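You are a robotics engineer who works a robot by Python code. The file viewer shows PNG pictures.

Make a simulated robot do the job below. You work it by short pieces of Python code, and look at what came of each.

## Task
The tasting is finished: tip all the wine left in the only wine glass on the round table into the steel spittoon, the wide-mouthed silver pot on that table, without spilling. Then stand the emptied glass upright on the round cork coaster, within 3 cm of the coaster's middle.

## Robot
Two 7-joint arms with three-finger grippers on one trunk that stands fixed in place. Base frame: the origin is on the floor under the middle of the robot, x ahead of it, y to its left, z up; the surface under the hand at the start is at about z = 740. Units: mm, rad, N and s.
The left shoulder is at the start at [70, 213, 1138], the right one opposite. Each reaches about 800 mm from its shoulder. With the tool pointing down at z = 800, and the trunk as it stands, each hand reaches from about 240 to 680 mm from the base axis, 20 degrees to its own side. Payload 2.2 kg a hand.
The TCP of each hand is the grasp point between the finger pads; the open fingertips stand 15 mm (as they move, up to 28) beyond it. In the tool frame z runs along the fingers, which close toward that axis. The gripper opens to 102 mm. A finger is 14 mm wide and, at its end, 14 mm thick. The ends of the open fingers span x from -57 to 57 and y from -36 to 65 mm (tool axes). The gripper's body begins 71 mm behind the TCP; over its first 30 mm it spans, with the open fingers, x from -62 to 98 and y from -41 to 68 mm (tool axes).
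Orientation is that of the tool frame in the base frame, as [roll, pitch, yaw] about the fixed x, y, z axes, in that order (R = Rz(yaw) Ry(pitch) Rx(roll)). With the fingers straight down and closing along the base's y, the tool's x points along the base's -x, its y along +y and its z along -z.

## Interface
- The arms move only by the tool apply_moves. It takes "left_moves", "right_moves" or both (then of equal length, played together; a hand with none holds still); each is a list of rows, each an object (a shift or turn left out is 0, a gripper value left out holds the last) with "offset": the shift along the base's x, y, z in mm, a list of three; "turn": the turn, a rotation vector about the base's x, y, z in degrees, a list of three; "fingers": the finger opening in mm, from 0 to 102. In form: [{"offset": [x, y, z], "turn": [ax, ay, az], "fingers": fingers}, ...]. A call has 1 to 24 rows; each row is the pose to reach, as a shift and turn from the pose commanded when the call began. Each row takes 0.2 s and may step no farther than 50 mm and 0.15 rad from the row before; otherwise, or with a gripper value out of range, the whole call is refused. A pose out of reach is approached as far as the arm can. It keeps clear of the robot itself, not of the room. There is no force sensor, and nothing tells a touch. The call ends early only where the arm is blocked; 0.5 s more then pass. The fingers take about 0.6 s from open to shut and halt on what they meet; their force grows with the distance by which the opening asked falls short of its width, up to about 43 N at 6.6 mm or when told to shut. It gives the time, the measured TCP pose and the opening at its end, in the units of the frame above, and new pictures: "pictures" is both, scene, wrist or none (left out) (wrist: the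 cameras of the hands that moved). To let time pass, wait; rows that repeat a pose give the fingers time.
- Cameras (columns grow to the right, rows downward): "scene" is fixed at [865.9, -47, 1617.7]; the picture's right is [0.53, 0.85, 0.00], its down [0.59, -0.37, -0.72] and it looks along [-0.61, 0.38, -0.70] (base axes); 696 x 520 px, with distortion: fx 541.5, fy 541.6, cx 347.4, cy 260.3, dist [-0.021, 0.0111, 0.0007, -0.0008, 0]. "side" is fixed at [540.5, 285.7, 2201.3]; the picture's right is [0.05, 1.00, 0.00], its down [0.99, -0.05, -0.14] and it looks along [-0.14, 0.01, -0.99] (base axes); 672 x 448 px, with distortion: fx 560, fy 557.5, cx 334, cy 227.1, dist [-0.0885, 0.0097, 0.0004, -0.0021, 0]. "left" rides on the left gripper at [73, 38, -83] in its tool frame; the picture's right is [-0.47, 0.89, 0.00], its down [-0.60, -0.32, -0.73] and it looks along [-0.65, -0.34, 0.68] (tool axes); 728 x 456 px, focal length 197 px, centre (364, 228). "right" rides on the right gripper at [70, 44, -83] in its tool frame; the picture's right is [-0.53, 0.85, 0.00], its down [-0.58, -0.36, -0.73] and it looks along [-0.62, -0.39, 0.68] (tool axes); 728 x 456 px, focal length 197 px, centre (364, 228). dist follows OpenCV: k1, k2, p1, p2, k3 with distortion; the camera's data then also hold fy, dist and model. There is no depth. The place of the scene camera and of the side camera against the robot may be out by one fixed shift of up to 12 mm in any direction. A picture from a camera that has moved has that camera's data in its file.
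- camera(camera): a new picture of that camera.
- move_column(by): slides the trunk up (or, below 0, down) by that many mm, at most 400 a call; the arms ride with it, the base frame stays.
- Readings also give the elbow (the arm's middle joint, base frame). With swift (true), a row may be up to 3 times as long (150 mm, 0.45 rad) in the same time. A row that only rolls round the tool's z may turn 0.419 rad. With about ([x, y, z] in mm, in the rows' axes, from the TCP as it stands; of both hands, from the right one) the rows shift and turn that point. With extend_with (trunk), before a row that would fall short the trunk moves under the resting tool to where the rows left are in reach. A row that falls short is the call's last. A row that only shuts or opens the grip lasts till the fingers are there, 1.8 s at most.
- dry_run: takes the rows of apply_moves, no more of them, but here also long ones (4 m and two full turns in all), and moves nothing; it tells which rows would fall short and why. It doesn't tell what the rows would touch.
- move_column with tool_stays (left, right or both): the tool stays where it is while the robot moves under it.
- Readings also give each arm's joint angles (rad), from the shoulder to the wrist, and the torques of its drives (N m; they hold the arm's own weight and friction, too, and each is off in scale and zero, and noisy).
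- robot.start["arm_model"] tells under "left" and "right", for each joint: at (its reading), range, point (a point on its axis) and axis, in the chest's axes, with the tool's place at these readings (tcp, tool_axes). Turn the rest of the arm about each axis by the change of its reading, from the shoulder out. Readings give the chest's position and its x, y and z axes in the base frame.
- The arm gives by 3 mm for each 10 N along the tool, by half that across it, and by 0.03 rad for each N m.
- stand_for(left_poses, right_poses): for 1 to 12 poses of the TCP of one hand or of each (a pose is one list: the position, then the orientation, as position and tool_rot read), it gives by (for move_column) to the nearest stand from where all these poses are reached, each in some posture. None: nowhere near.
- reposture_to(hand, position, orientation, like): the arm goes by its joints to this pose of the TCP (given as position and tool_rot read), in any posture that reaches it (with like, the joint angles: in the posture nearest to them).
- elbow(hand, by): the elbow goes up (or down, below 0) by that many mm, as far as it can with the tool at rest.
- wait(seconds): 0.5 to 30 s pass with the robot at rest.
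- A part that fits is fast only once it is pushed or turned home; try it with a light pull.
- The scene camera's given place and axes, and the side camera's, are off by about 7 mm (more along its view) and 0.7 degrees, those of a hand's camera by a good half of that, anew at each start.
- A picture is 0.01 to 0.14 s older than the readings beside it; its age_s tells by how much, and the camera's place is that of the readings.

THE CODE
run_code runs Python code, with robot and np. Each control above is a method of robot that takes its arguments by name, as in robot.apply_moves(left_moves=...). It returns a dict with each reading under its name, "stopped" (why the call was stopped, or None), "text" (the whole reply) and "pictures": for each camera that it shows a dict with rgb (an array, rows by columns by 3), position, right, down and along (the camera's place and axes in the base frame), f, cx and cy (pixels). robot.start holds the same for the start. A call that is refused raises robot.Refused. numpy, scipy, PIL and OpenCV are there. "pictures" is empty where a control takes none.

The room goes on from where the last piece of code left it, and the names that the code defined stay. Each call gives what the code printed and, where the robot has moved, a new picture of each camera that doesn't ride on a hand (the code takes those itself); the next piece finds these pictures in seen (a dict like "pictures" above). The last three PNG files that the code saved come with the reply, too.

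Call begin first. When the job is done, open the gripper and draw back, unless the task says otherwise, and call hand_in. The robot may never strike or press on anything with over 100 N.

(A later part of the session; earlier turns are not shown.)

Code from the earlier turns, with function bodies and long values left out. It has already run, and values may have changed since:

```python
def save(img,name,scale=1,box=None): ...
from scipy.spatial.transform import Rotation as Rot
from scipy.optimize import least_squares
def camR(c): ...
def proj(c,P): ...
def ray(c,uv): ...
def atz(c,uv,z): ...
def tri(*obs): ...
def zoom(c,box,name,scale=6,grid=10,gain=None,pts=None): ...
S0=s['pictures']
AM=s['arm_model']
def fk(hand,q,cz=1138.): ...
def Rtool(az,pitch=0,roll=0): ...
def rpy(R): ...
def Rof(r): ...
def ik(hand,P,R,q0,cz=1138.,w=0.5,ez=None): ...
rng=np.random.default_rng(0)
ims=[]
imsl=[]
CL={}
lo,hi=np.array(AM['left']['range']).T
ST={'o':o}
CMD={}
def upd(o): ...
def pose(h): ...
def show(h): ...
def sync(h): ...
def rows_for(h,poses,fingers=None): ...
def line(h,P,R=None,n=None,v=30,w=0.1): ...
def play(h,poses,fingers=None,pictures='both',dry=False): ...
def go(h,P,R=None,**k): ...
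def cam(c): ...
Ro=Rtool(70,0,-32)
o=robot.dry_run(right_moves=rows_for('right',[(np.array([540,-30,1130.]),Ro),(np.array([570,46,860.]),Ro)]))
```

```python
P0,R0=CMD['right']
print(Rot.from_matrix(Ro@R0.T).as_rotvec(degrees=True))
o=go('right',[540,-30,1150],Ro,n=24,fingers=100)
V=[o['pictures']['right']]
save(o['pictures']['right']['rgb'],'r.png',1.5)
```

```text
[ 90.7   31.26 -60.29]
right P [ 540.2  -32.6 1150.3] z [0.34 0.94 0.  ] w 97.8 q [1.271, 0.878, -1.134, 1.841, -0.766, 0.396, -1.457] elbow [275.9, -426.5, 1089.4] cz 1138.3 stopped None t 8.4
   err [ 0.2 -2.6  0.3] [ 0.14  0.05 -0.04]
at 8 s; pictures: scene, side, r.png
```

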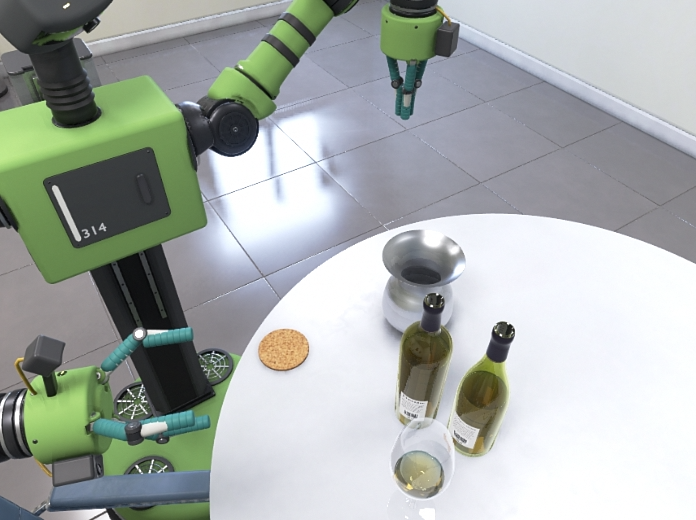

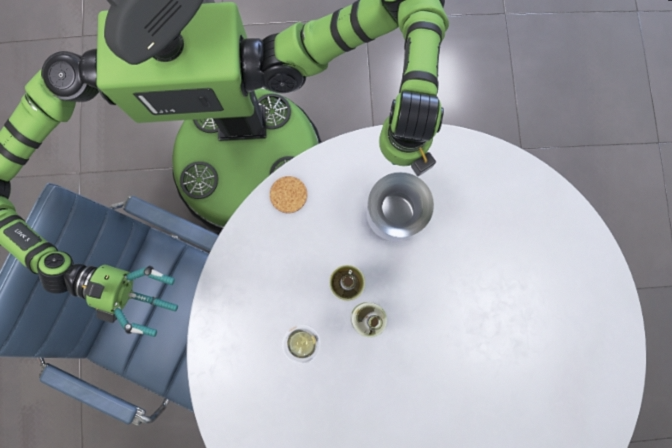

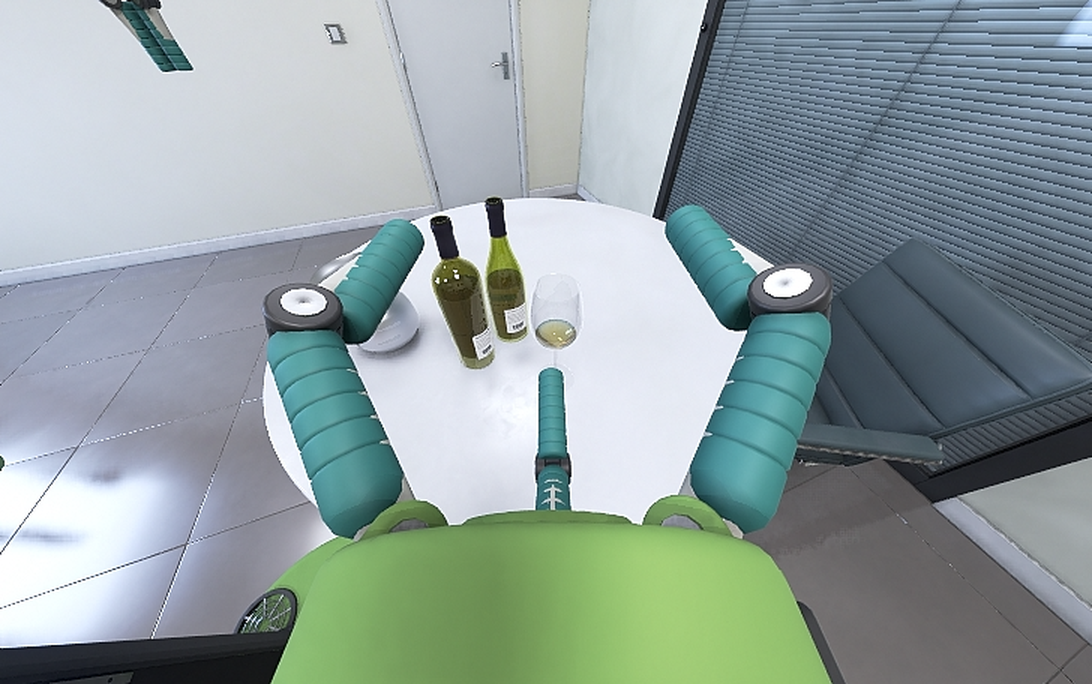

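```python
o=go('right',[565,40,1000]); V.append(cam('right'))
o=go('right',[575,60,850]); V.append(cam('right'))
save(V[1]['rgb'],'a.png',1.5)
save(V[2]['rgb'],'b.png',1.5)
zoom(V[2],(300,0,440,240),'c.png',5,gain=(100,255))
```

```text
right P [ 565.6   39.4 1001.2] z [0.34 0.94 0.  ] w 97.8 q [0.92, 0.571, -1.073, 1.592, -0.791, 0.379, -1.855] elbow [291.4, -352.6, 988.1] cz 1138.5 stopped None t 10.6
   err [ 0.6 -0.6  1.2] [ 0.13 -0.07  0.02]
right P [574.5  59.3 851.1] z [0.34 0.94 0.  ] w 97.8 q [0.641, 0.264, -0.846, 1.098, -0.756, 0.677, -2.358] elbow [264.8, -271.6, 911.0] cz 1138.5 stopped None t 12.7
   err [-0.5 -0.7  1.1] [ 0.21 -0.03  0.04]
at 13 s; pictures: scene, side, a.png, b.png, c.png
```

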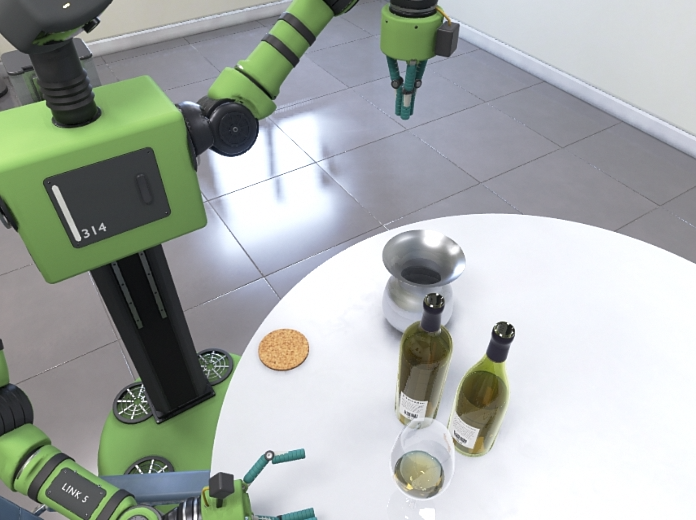

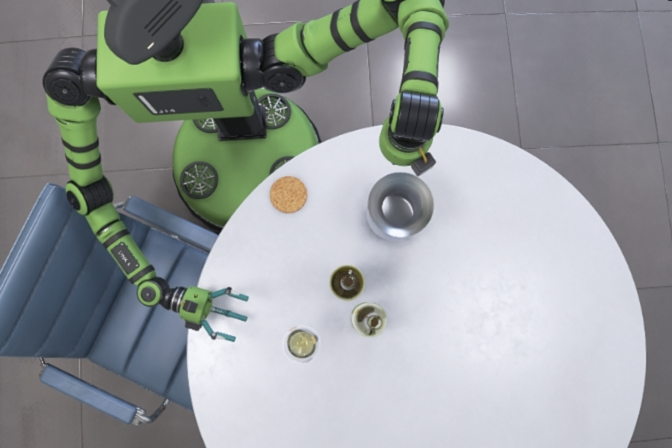

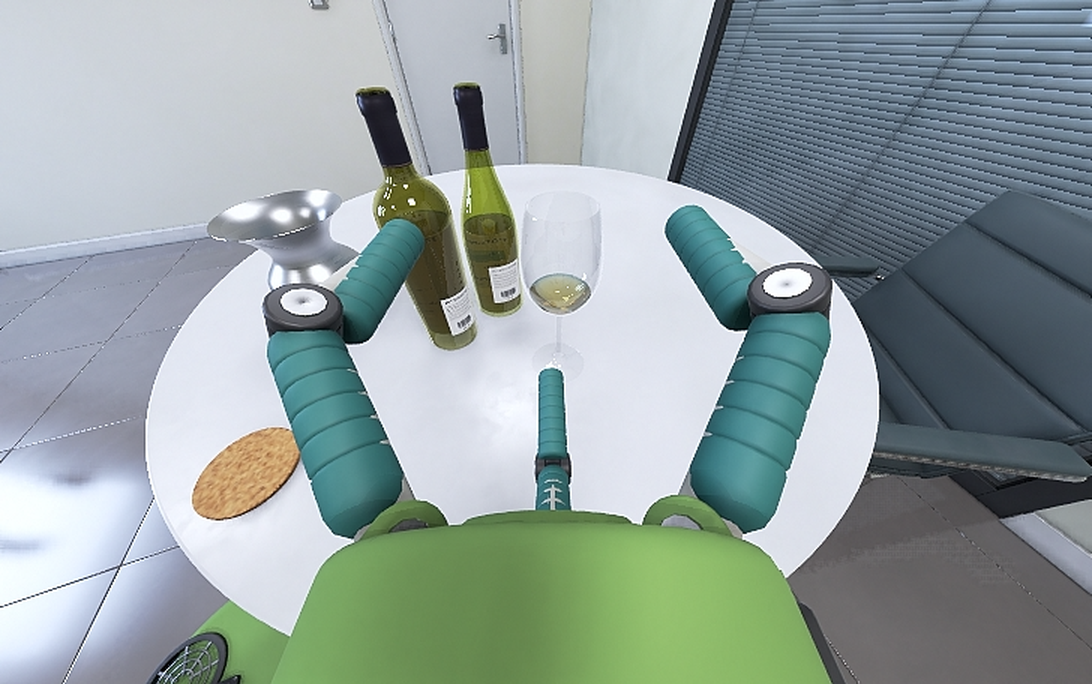

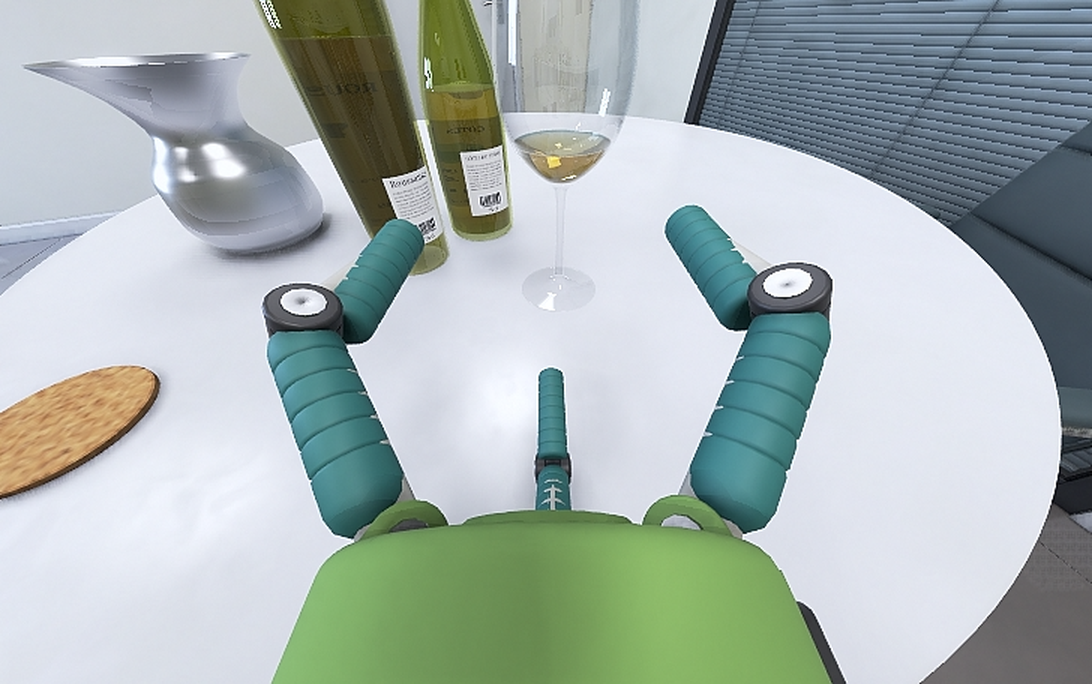

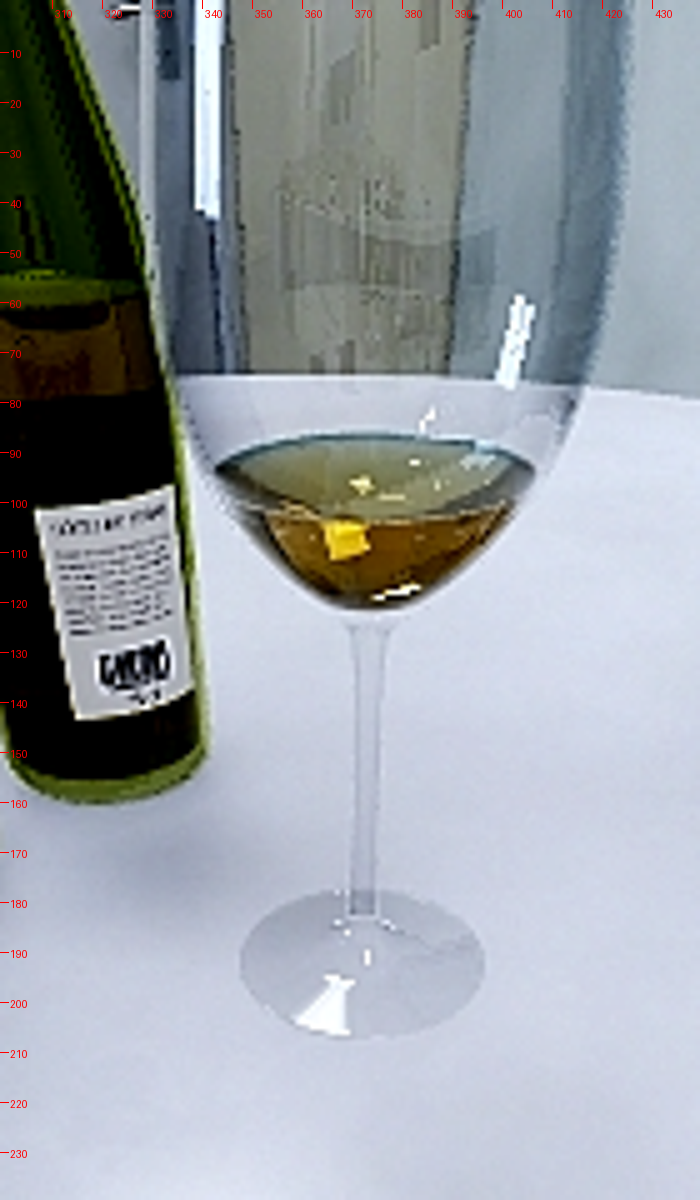

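```python
print(tri((S0['right'],(464.5,117)),(V[2],(372,192)),(V[1],(371.5,238))))
zoom(V[1],(320,115,430,260),'a.png',7,gain=(130,255))
zoom(V[2],(0,20,240,190),'b.png',4,grid=20)
zoom(V[1],(120,110,260,210),'c.png',6,grid=10)
```

```text
(array([643.25, 218.85, 743.25]), [array([3.1, 4.1]), array([-2.7,  0.8]), array([-2.4,  3.7])])
at 13 s; pictures: a.png, b.png, c.png
```

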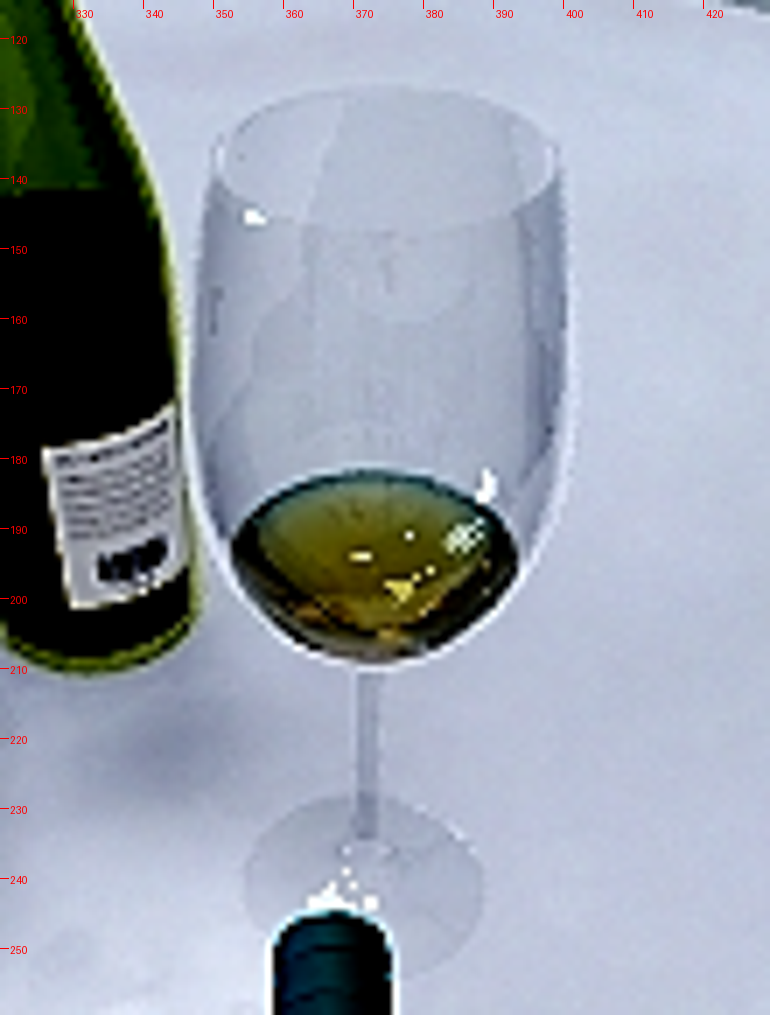

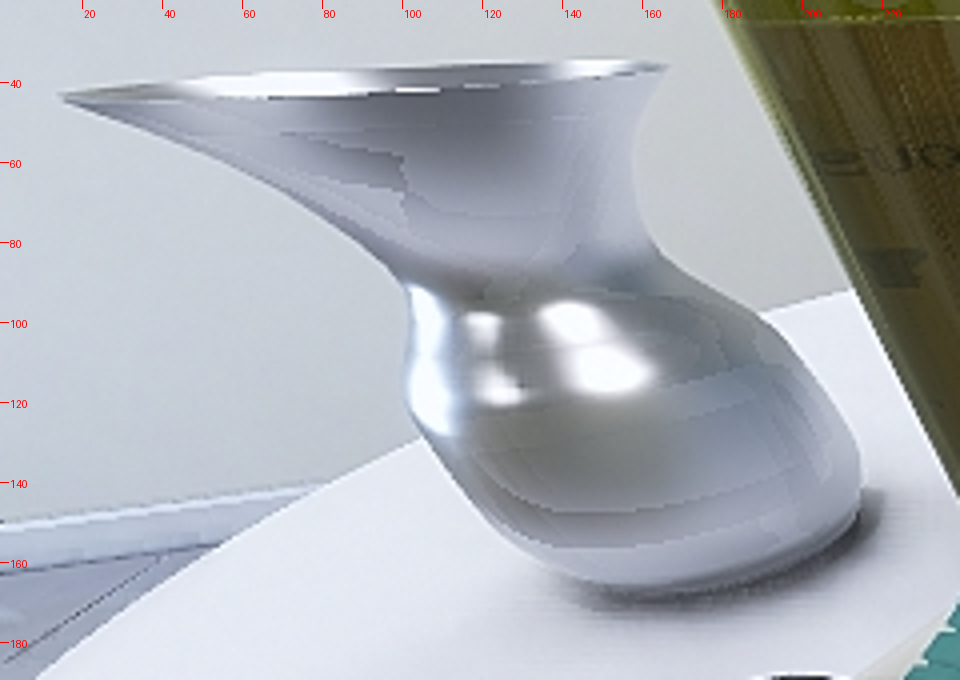

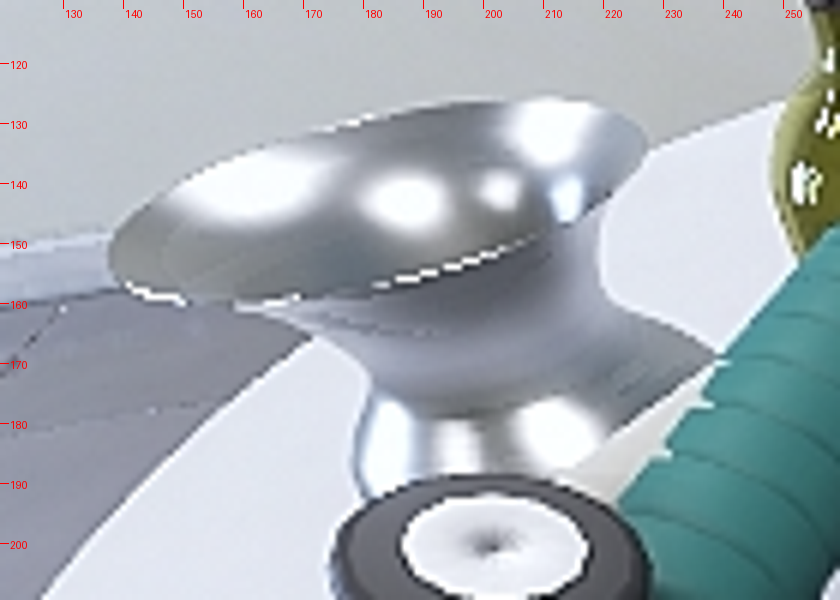

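```python
VL=[S0['left']]
o=go('right',[540,-40,860])
V.append(cam('right'))
o=upd(robot.move_column(by=240)); sync('left');sync('right'); show('left');show('right')
V.append(cam('right')); VL.append(cam('left'))
cz=o['chest position'][2]
Rg=Rtool(15,8,-120)
Pt=np.array([560,350,1280.])
q,e=ik('left',Pt,Rg,np.array([0.7,1.3,-1.5,2.0,-0.6,-1.1,1.1]),cz=cz); print(q,e,fk('left',q,cz)[2][3])
o=upd(robot.reposture_to(hand='left',position=list(Pt),orientation=[float(x) for x in rpy(Rg)],like=[float(x) for x in q]))
show('left'); CMD['left']=(Pt,Rg)
VL.append(cam('left')); save(VL[-1]['rgb'],'l.png',1.5)
```

```text
right P [539.6 -41.7 861.4] z [0.34 0.94 0.  ] w 97.8 q [0.511, 0.567, -0.787, 1.377, -0.668, 0.723, -2.327] elbow [217.1, -359.7, 915.0] cz 1137.9 stopped None t 14.3
   err [-0.4 -1.7  1.4] [ 0.11  0.06 -0.11]
left P [ 292.9  420.1 1461.4] z [ 0.  0. -1.] w 0.1 q [0.305, 2.203, 0.182, 1.691, 2.286, -1.943, 0.218] elbow [41.3, 452.7, 1559.1] cz 1375.6 stopped None t 17.8
right P [ 538.8  -42.4 1100. ] z [0.34 0.94 0.  ] w 97.8 q [0.515, 0.571, -0.791, 1.382, -0.667, 0.719, -2.321] elbow [216.8, -356.1, 1157.7] cz 1375.6 stopped None t 17.8
[ 1.1   1.32 -1.3   2.24 -0.09 -1.17  0.54] 0.0025933255653970448 [ 164.85  498.21 1335.74]
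left P [ 559.8  350.1 1281.1] z [ 0.96  0.26 -0.14] w 0.1 q [1.087, 1.316, -1.271, 2.246, -0.068, -1.18, 0.524] elbow [167.1, 497.6, 1333.5] cz 1372.8 stopped None t 21.7
at 22 s; pictures: scene, side, l.png
```

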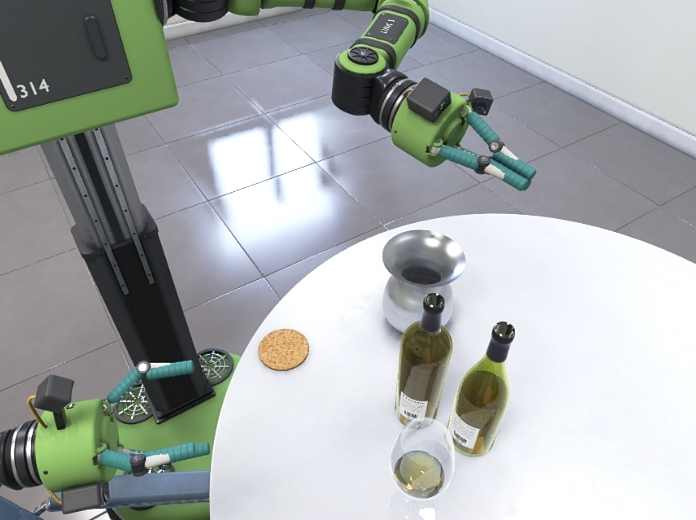

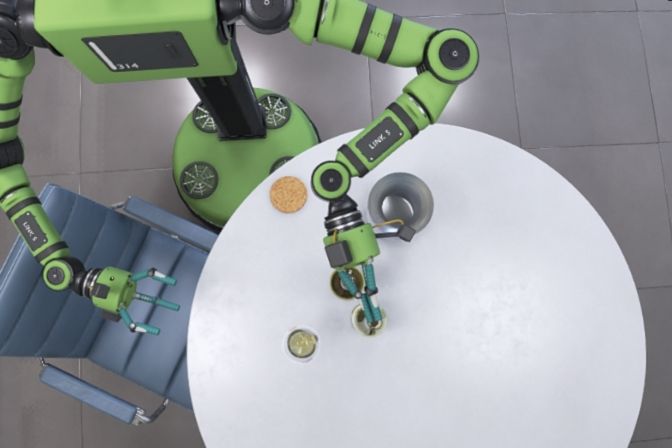

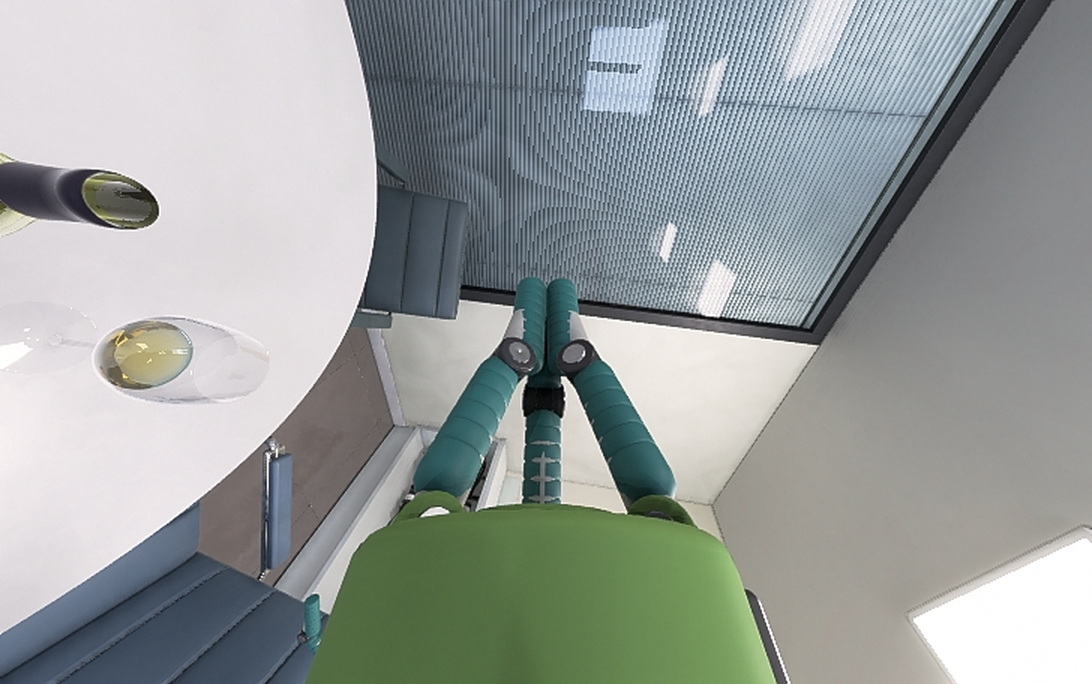

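```python
Rg=Rtool(25,8,-60)
o=go('left',[540,180,1200],Rg,fingers=60); VL.append(cam('left'))
o=go('left',[510,155,1100],Rg); VL.append(cam('left'))
save(VL[-1]['rgb'],'l.png',1.5); save(cam('right')['rgb'],'r.png',1.5)
```

```text
left P [ 538.8  181.2 1199.1] z [ 0.9   0.42 -0.14] w 57.9 q [1.154, 0.627, -1.635, 2.119, -0.267, -1.937, -0.377] elbow [305.2, 366.8, 1265.1] cz 1371.0 stopped None t 25.4
   err [-1.2  1.2 -0.9] [-0.25  0.03 -0.1 ]
left P [ 510.8  155.6 1100.8] z [ 0.9   0.41 -0.14] w 57.9 q [0.967, 0.504, -1.766, 1.934, -0.438, -1.948, -0.213] elbow [297.8, 332.8, 1207.2] cz 1371.2 stopped None t 27.0
   err [0.8 0.6 0.8] [-0.22 -0.06 -0.16]
at 27 s; pictures: scene, side, l.png, r.png
```

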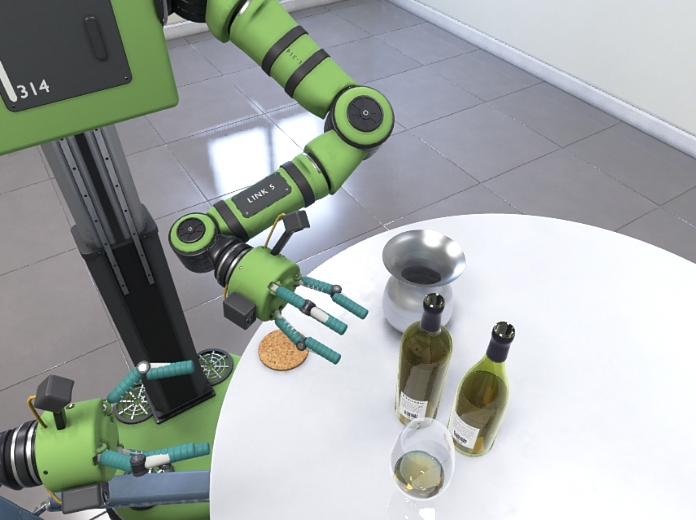

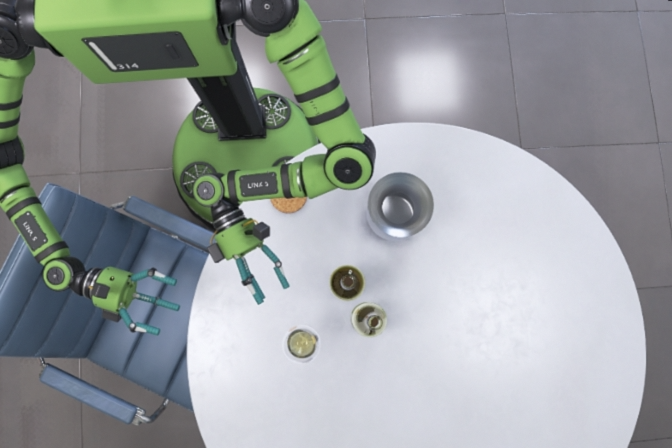

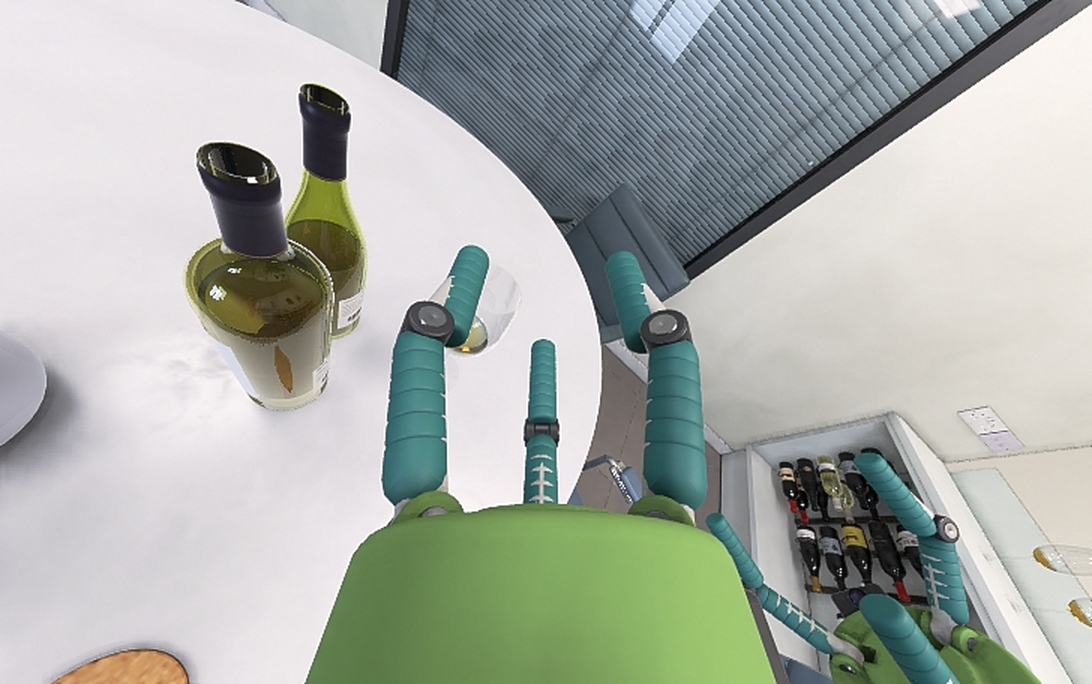

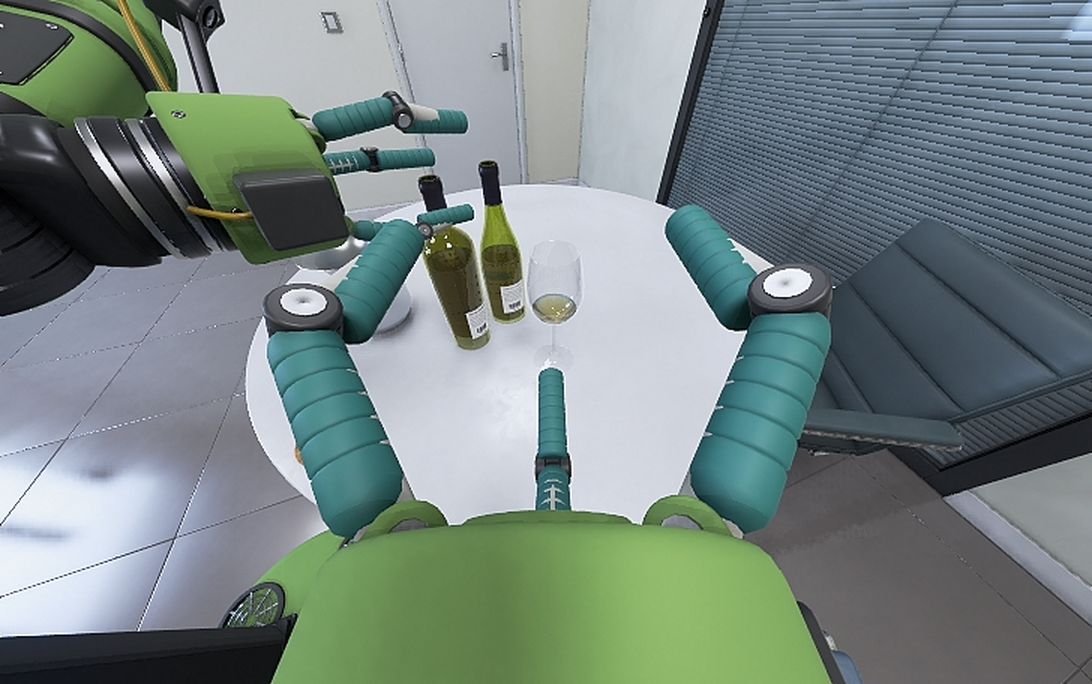

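```python
o=upd(robot.move_column(by=-170)); sync('left');sync('right'); show('left');show('right')
VL.append(cam('left')); V.append(cam('right'))
o=go('left',[515,160,860],Rg); VL.append(cam('left')); V.append(cam('right'))
save(VL[-1]['rgb'],'l.png',1.5); save(V[-1]['rgb'],'r.png',1.5)
```

```text
left P [511.8 156.2 931.4] z [ 0.9   0.42 -0.14] w 57.9 q [0.977, 0.501, -1.782, 1.927, -0.426, -1.948, -0.197] elbow [294.3, 332.2, 1046.9] cz 1203.3 stopped None t 29.8
right P [538.8 -41.6 931.1] z [0.34 0.94 0.  ] w 97.8 q [0.517, 0.574, -0.791, 1.388, -0.667, 0.717, -2.318] elbow [218.3, -359.2, 987.8] cz 1203.3 stopped None t 29.8
left P [512.5 158.4 857.7] z [ 0.9   0.42 -0.14] w 57.9 q [0.855, 0.435, -1.817, 1.679, -0.496, -1.841, -0.073] elbow [279.7, 316.5, 1012.9] cz 1203.3 stopped None t 31.1
   err [-2.5 -1.6 -2.3] [ 0.49 -0.01 -0.04]
at 31 s; pictures: scene, side, l.png, r.png
```

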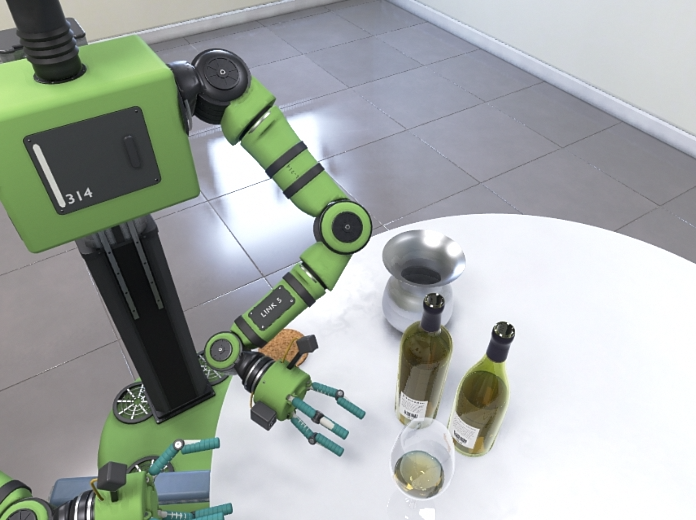

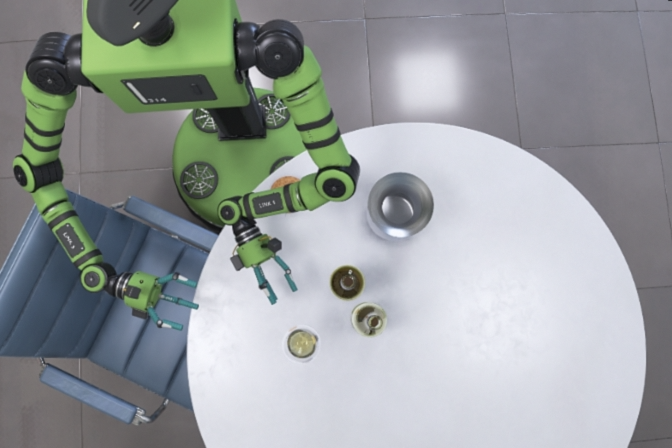

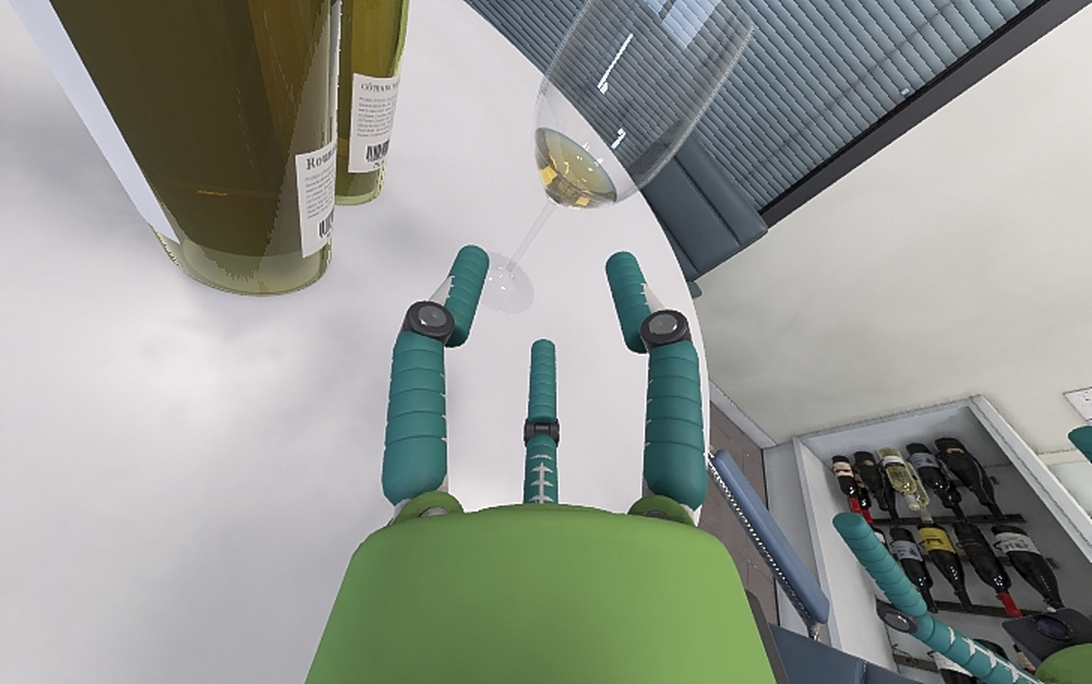

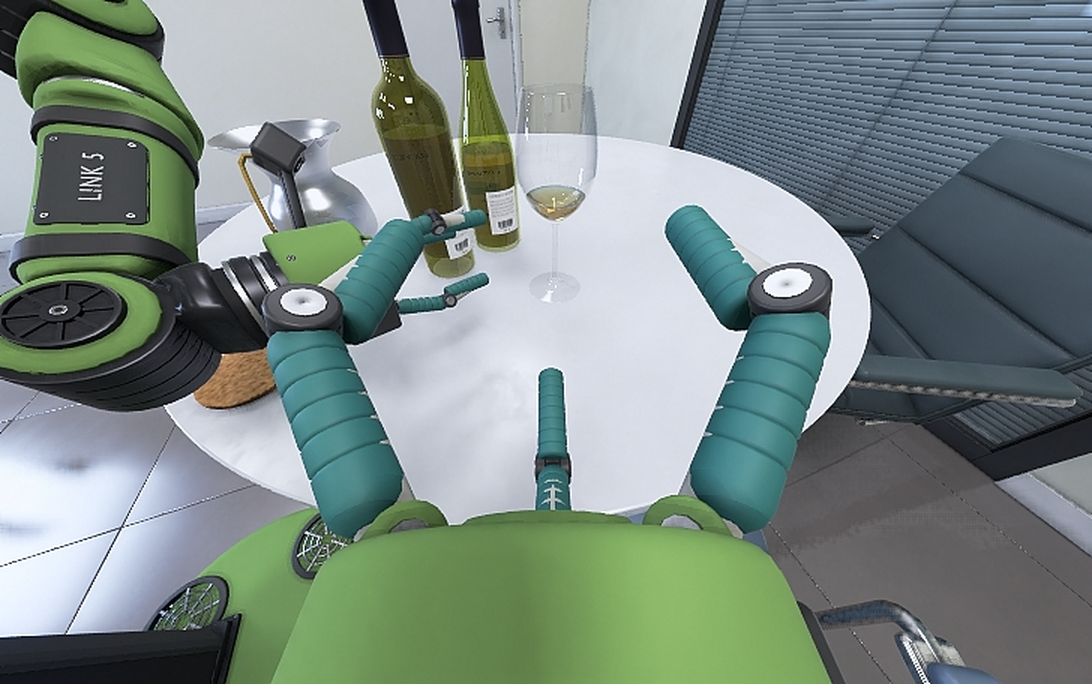

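```python
zoom(VL[-1],(300,100,440,220),'a.png',8,gain=(120,240))
zoom(V[-1],(260,45,410,215),'b.png',6,gain=(100,255))
zoom(VL[-2],(290,80,450,260),'c.png',6,gain=(100,240))
print(len(V),len(VL))
```

```text
7 7
at 31 s; pictures: a.png, b.png, c.png
```

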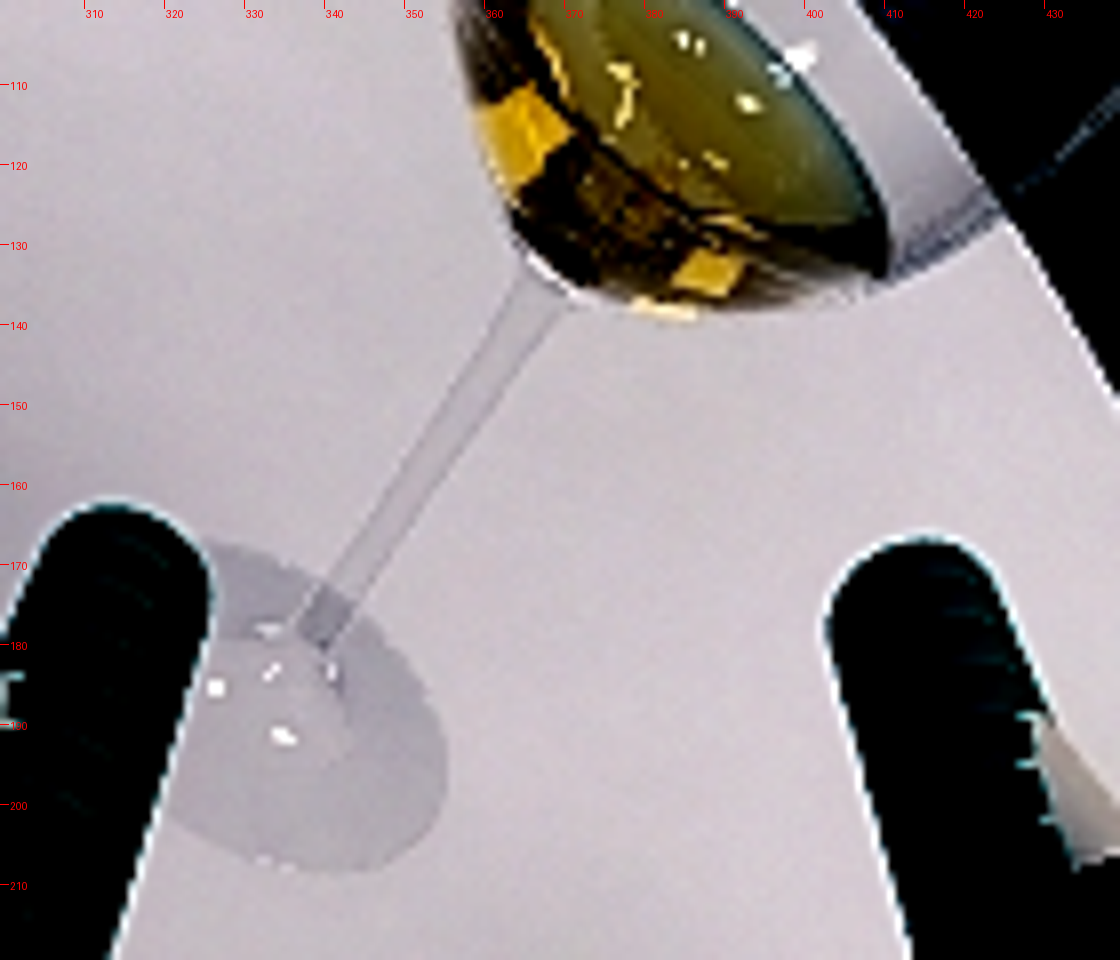

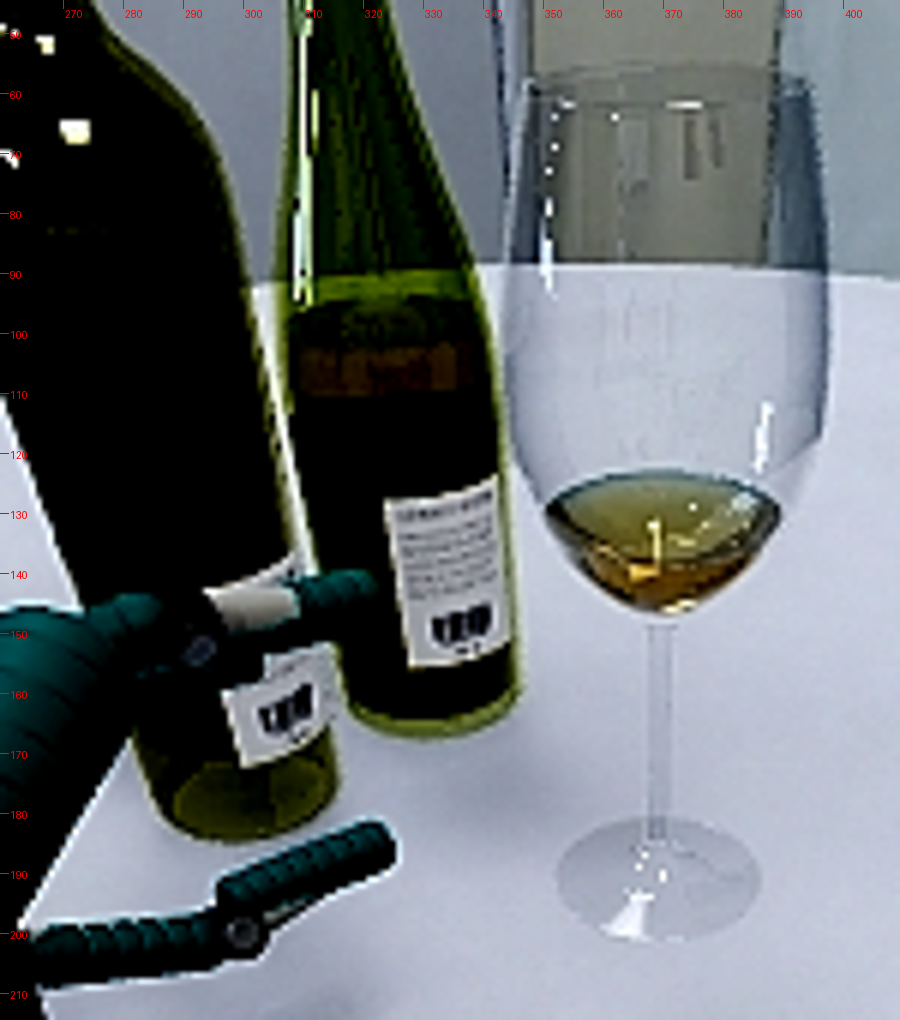

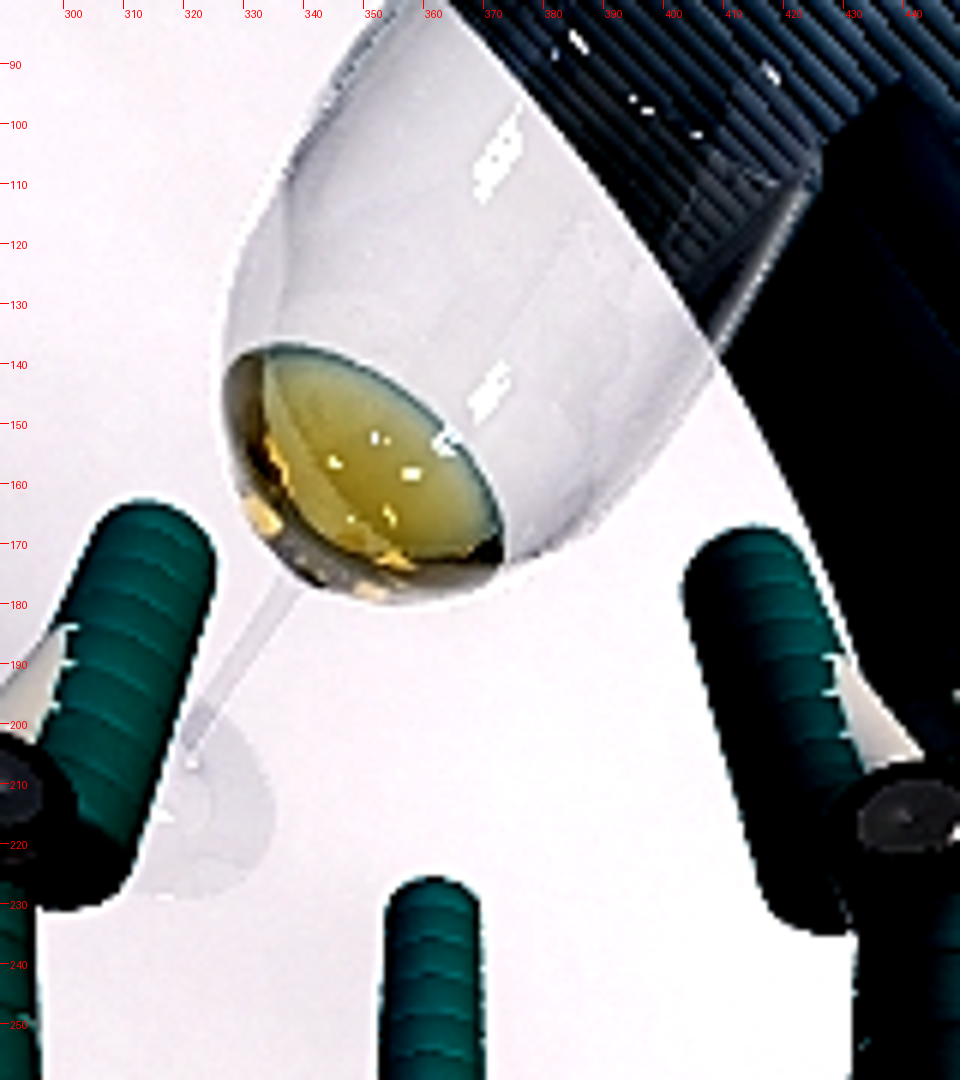

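```python
from scipy.ndimage import map_coordinates, gaussian_filter
views={'scene':(S0['scene'],'scene'),'side':(S0['side'],'side'),'R0':(S0['right'],'right')}
for i,v in enumerate(V): views['V%d'%i]=(v,'right')
for i,v in enumerate(VL): views['L%d'%i]=(v,'left')
def corr(c,p):
    R=camR(c); R2=Rot.from_rotvec(np.radians(p[:3])).as_matrix()@R
    d=dict(c); d['right'],d['down'],d['along']=R2; d['position']=c['position']+R.T@p[3:6]; return d
PAR={'scene':np.zeros(6),'side':np.zeros(6),'left':np.zeros(6),'right':np.zeros(6),
 'table':np.array([664,507,740,604.]),'coaster':np.array([254,189,746,48.]),'spit':np.array([322,460,915,77.]),
 'g':np.array([635,215.]),'foot':np.array([742,37.]),'rim':np.array([968,32.]),'tip':np.array([25.])}
def circ(name,p):
    if name in('foot','rim'): return np.r_[p['g'],p[name]]
    return p[name]
def cpts(c4,a): return np.c_[c4[0]+c4[3]*np.cos(a),c4[1]+c4[3]*np.sin(a),np.full(len(a),c4[2])]
def cres(c,c4,uv):
    uv=np.asarray(uv,float); A=np.linspace(0,2*np.pi,361)[:-1]
    P=cpts(c4,A); ok=((P-c['position'])@c['along'])>10; A=A[ok]
    q=proj(c,P[ok]); a=A[np.argmin(((q[None]-uv[:,None])**2).sum(2),1)]
    for _ in range(2):
        q0=proj(c,cpts(c4,a)); t=(proj(c,cpts(c4,a+1e-4))-q0)/1e-4
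        a=a+np.clip(((uv-q0)*t).sum(1)/(t*t).sum(1),-.02,.02)
    q0=proj(c,cpts(c4,a)); t=proj(c,cpts(c4,a+1e-4))-q0; t/=np.linalg.norm(t,axis=1)[:,None]
    return (uv-q0)[:,0]*t[:,1]-(uv-q0)[:,1]*t[:,0]
def Z(box,sc,pts): return [(box[0]+x/sc-.5,box[1]+y/sc-.5) for x,y in pts]
man=[('V2','foot',Z((300,0),5,[(240,963),(486,965),(360,1039),(330,891),(400,892),(280,1020),(450,1017),(270,915),(460,917)])),
 ('V1','foot',Z((320,115),7,[(243,875),(484,885),(340,795),(420,803),(268,940),(450,955)])),
 ('V1','rim',Z((320,115),7,[(214,160),(560,157),(387,86),(387,230),(280,104),(500,103),(280,215),(500,212)])),
 ('V6','foot',Z((260,45),6,[(557,878),(762,880),(660,941),(630,818),(700,821)])),
 ('V6','rim',Z((260,45),6,[(527,84),(812,86),(670,65),(670,105)])),
 ('L6','foot',Z((300,100),8,[(225,540),(300,568),(400,645),(448,760),(420,840),(340,874),(250,858),(180,825)])),
 ('L5','foot',Z((290,80),6,[(240,722),(276,810),(250,878),(190,899),(145,892)])),
 ('R0','foot',Z((430,80),8,[(152,335),(165,270),(230,200),(330,175),(407,245),(385,330),(290,415),(215,430)])),
 ('scene','rim',Z((370,400),8,[(246,305),(280,215),(430,141),(600,210),(275,410)])),
]
stem=[('V2',Z((300,0),5,[(368,700),(366,800),(364,880)])),('V1',Z((320,115),7,[(369,700),(367,810)])),('V6',Z((260,45),6,[(661,650),(658,800)])),
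 ('L6',Z((300,100),8,[(540,300),(430,462),(330,607)])),('L5',Z((290,80),6,[(280,600),(200,720)])),('R0',Z((430,80),8,[(310,345),(355,385)])),('side',[(301.3,343.2)])]
lt=[('L6',np.array([[313.8,174],[414.5,178.5],[361.5,233.3]]),57.9)]
PL=pose('left')
def tipc(P,R,w,tz): 
    a=np.radians([330,90,210]); r=w/2+7
    return P+np.c_[r*np.cos(a),r*np.sin(a),np.full(3,tz-7)]@R.T
def autoedge(vn,name,n,rad):
    c0,k=views[vn]; c=corr(c0,PAR[k]); c4=circ(name,PAR)
    a=np.linspace(0,2*np.pi,n,endpoint=False); P=cpts(c4,a); ok=((P-c['position'])@c['along'])>30
    a=a[ok]; q=proj(c,cpts(c4,a)); t=proj(c,cpts(c4,a+1e-4))-q; t/=np.linalg.norm(t,axis=1)[:,None]; nn=np.c_[t[:,1],-t[:,0]]
    cin=proj(c,cpts(np.r_[c4[:3],c4[3]-.5],a)); nn*=np.sign(((q-cin)*nn).sum(1))[:,None]
    img=np.asarray(c['rgb']).astype(float); H,W=img.shape[:2]; out=[]
    ss=np.arange(-rad-2,rad+2.01,.25)
    for qi,ni in zip(q,nn):
        if not(rad+3<qi[0]<W-rad-3 and rad+3<qi[1]<H-rad-3): continue
        xy=qi+ss[:,None]*ni; col=np.array([map_coordinates(img[...,j],[xy[:,1],xy[:,0]],order=1) for j in range(3)]).T
        if ((col[:,1]-col[:,0])>22).any() and ((col[:,1]-col[:,2])>-3)[(col[:,1]-col[:,0])>22].any(): continue
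        if name=='coaster':
            f=col[:,0]-col[:,2]
            if f[:6].mean()<40 or f[-6:].mean()>20 or col[-6:].mean()<150: continue
            f=-col[:,2]
        elif name=='table':
            f=col.mean(1)
            if f[:6].mean()<175: continue
        else: f=col.mean(1)
        g=-np.gradient(gaussian_filter(f,2))
        if name=='spit': g=np.abs(g)
        i=np.argmax(g[6:-6])+6
        if g[i]>4: out.append(xy[i])
    return out
keys=list(PAR)
def unpack(x):
    p={};i=0
    for k in keys: n=len(PAR[k]);p[k]=x[i:i+n];i+=n
    return p
def resid(x,det=False):
    p=unpack(x); C={n:corr(c,p[k]) for n,(c,k) in views.items()}; out={}
    for vn,name,uv in man: out[vn,name]=cres(C[vn],circ(name,p),uv)*1.5
    for vn,name,uv in auto: out[vn,name]=cres(C[vn],circ(name,p),uv)*min(1,(10/len(uv))**.5)
    for vn,uv in stem:
        uv=np.array(uv)
        if vn=='side': out[vn,'stem']=(proj(C[vn],np.r_[p['g'],875])-uv).ravel()*1.5; continue
        a,b=proj(C[vn],[np.r_[p['g'],750],np.r_[p['g'],830]]); t=(b-a)/np.linalg.norm(b-a)
        out[vn,'stem']=2*((uv-a)[:,0]*t[1]-(uv-a)[:,1]*t[0])
    for vn,uv,w in lt: out[vn,'tips']=(proj(C[vn],tipc(*PL,w,p['tip'][0]))-uv).ravel()*1.0
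    out['V6','ltips']=(proj(C['V6'],tipc(*PL,57.9,p['tip'][0])[1:])-np.array(Z((260,45),6,[(354,592),(372,845)]))).ravel()
    out['prior']=np.r_[[p[k]/np.array(sg) for k,sg in(('scene',[.7]*3+[9]*3),('side',[.7]*3+[9]*3),('left',[.5]*3+[3]*3),('right',[.5]*3+[3]*3))]].ravel()*.7
    out['prior2']=np.array([(p['tip'][0]-25)/2,(p['foot'][0]-p['table'][2]-2)/1.5])
    return out if det else np.concatenate(list(out.values()))
import time; t0=time.time()
for rad in (9,5,3):
    auto=[]
    for vn in views:
        for name,n in(('table',90),('coaster',24),('spit',30)):
            if name=='spit' and vn not in('scene','side','L0','V1'): continue
            e=autoedge(vn,name,n,rad)
            if len(e)>=5: auto.append((vn,name,np.array(e)))
    sol=least_squares(resid,np.concatenate([PAR[k] for k in keys]),loss='soft_l1',f_scale=.7,max_nfev=12,x_scale='jac')
    PAR=unpack(sol.x); print(time.time()-t0)
for k,v in PAR.items(): print(k,v)
for k,v in resid(sol.x,True).items(): print(k,len(v),round(float(np.median(v)),2),round(float(np.median(abs(v))),2),end=' | ')
```

```text
12.531272649765015
23.947540521621704
31.169362783432007
scene [ 0.07 -0.57 -0.38 -5.21  9.78  1.55]
side [ 0.62 -0.5  -0.4  -2.22  4.14 -2.47]
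left [ 0.28  0.05  0.24  0.02 -0.13 -8.14]
right [ 0.55 -0.12 -0.55 -1.02  4.76  1.68]
table [687.65 511.97 739.26 606.29]
coaster [263.79 189.22 743.85  51.03]
spit [334.09 462.21 908.61  77.54]
g [645.02 211.4 ]
foot [741.27  38.45]
rim [967.    33.11]
tip [29.04]
('V2', 'foot') 9 0.03 0.18 | ('V1', 'foot') 6 0.25 0.25 | ('V1', 'rim') 8 -0.22 0.27 | ('V6', 'foot') 5 -0.2 0.51 | ('V6', 'rim') 4 0.05 0.27 | ('L6', 'foot') 8 0.18 0.45 | ('L5', 'foot') 5 0.32 0.41 | ('R0', 'foot') 8 -0.5 0.74 | ('scene', 'rim') 5 0.27 0.27 | ('scene', 'table') 31 0.0 0.12 | ('scene', 'coaster') 24 0.02 0.15 | ('scene', 'spit') 25 -0.02 0.14 | ('side', 'table') 46 0.01 0.01 | ('side', 'coaster') 24 0.16 0.16 | ('side', 'spit') 23 -0.03 0.08 | ('R0', 'table') 35 -0.16 0.16 | ('V0', 'table') 33 0.01 0.13 | ('V1', 'table') 63 0.11 0.17 | ('V1', 'coaster') 20 0.0 0.19 | ('V1', 'spit') 25 -0.09 0.29 | ('V2', 'table') 50 0.0 0.1 | ('V2', 'coaster') 15 -0.78 0.78 | ('V3', 'table') 68 -0.1 0.11 | ('V3', 'coaster') 22 -0.38 0.43 | ('V4', 'table') 41 0.14 0.26 | ('V5', 'table') 51 0.0 0.13 | ('V5', 'coaster') 15 -0.59 0.59 | ('V6', 'table') 52 -0.1 0.17 | ('V6', 'coaster') 5 -0.04 0.04 | ('L0', 'table') 46 0.17 0.24 | ('L0', 'coaster') 24 0.23 0.31 | ('L0', 'spit') 29 -0.08 0.1 | ('L1', 'table') 52 0.12 0.12 | ('L1', 'coaster') 24 0.31 0.31 | ('L2', 'table') 31 -0.13 0.14 | ('L3', 'table') 43 0.01 0.11 | ('L4', 'table') 39 0.0 0.08 | ('L4', 'coaster') 6 -0.03 0.13 | ('L5', 'table') 20 -0.1 0.1 | ('L6', 'table') 27 0.13 0.13 | ('V2', 'stem') 3 0.17 0.17 | ('V1', 'stem') 2 -0.52 0.52 | ('V6', 'stem') 2 0.93 0.93 | ('L6', 'stem') 3 -0.17 0.41 | ('L5', 'stem') 2 0.67 0.67 | ('R0', 'stem') 2 -0.64 0.64 | ('side', 'stem') 2 -0.06 0.23 | ('L6', 'tips') 6 -0.65 0.78 | ('V6', 'ltips') 4 0.06 0.36 | prior 24 -0.01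 0.38 | prior2 2 1.02 1.02 |
at 31 s; pictures: none, as the robot has not moved
```

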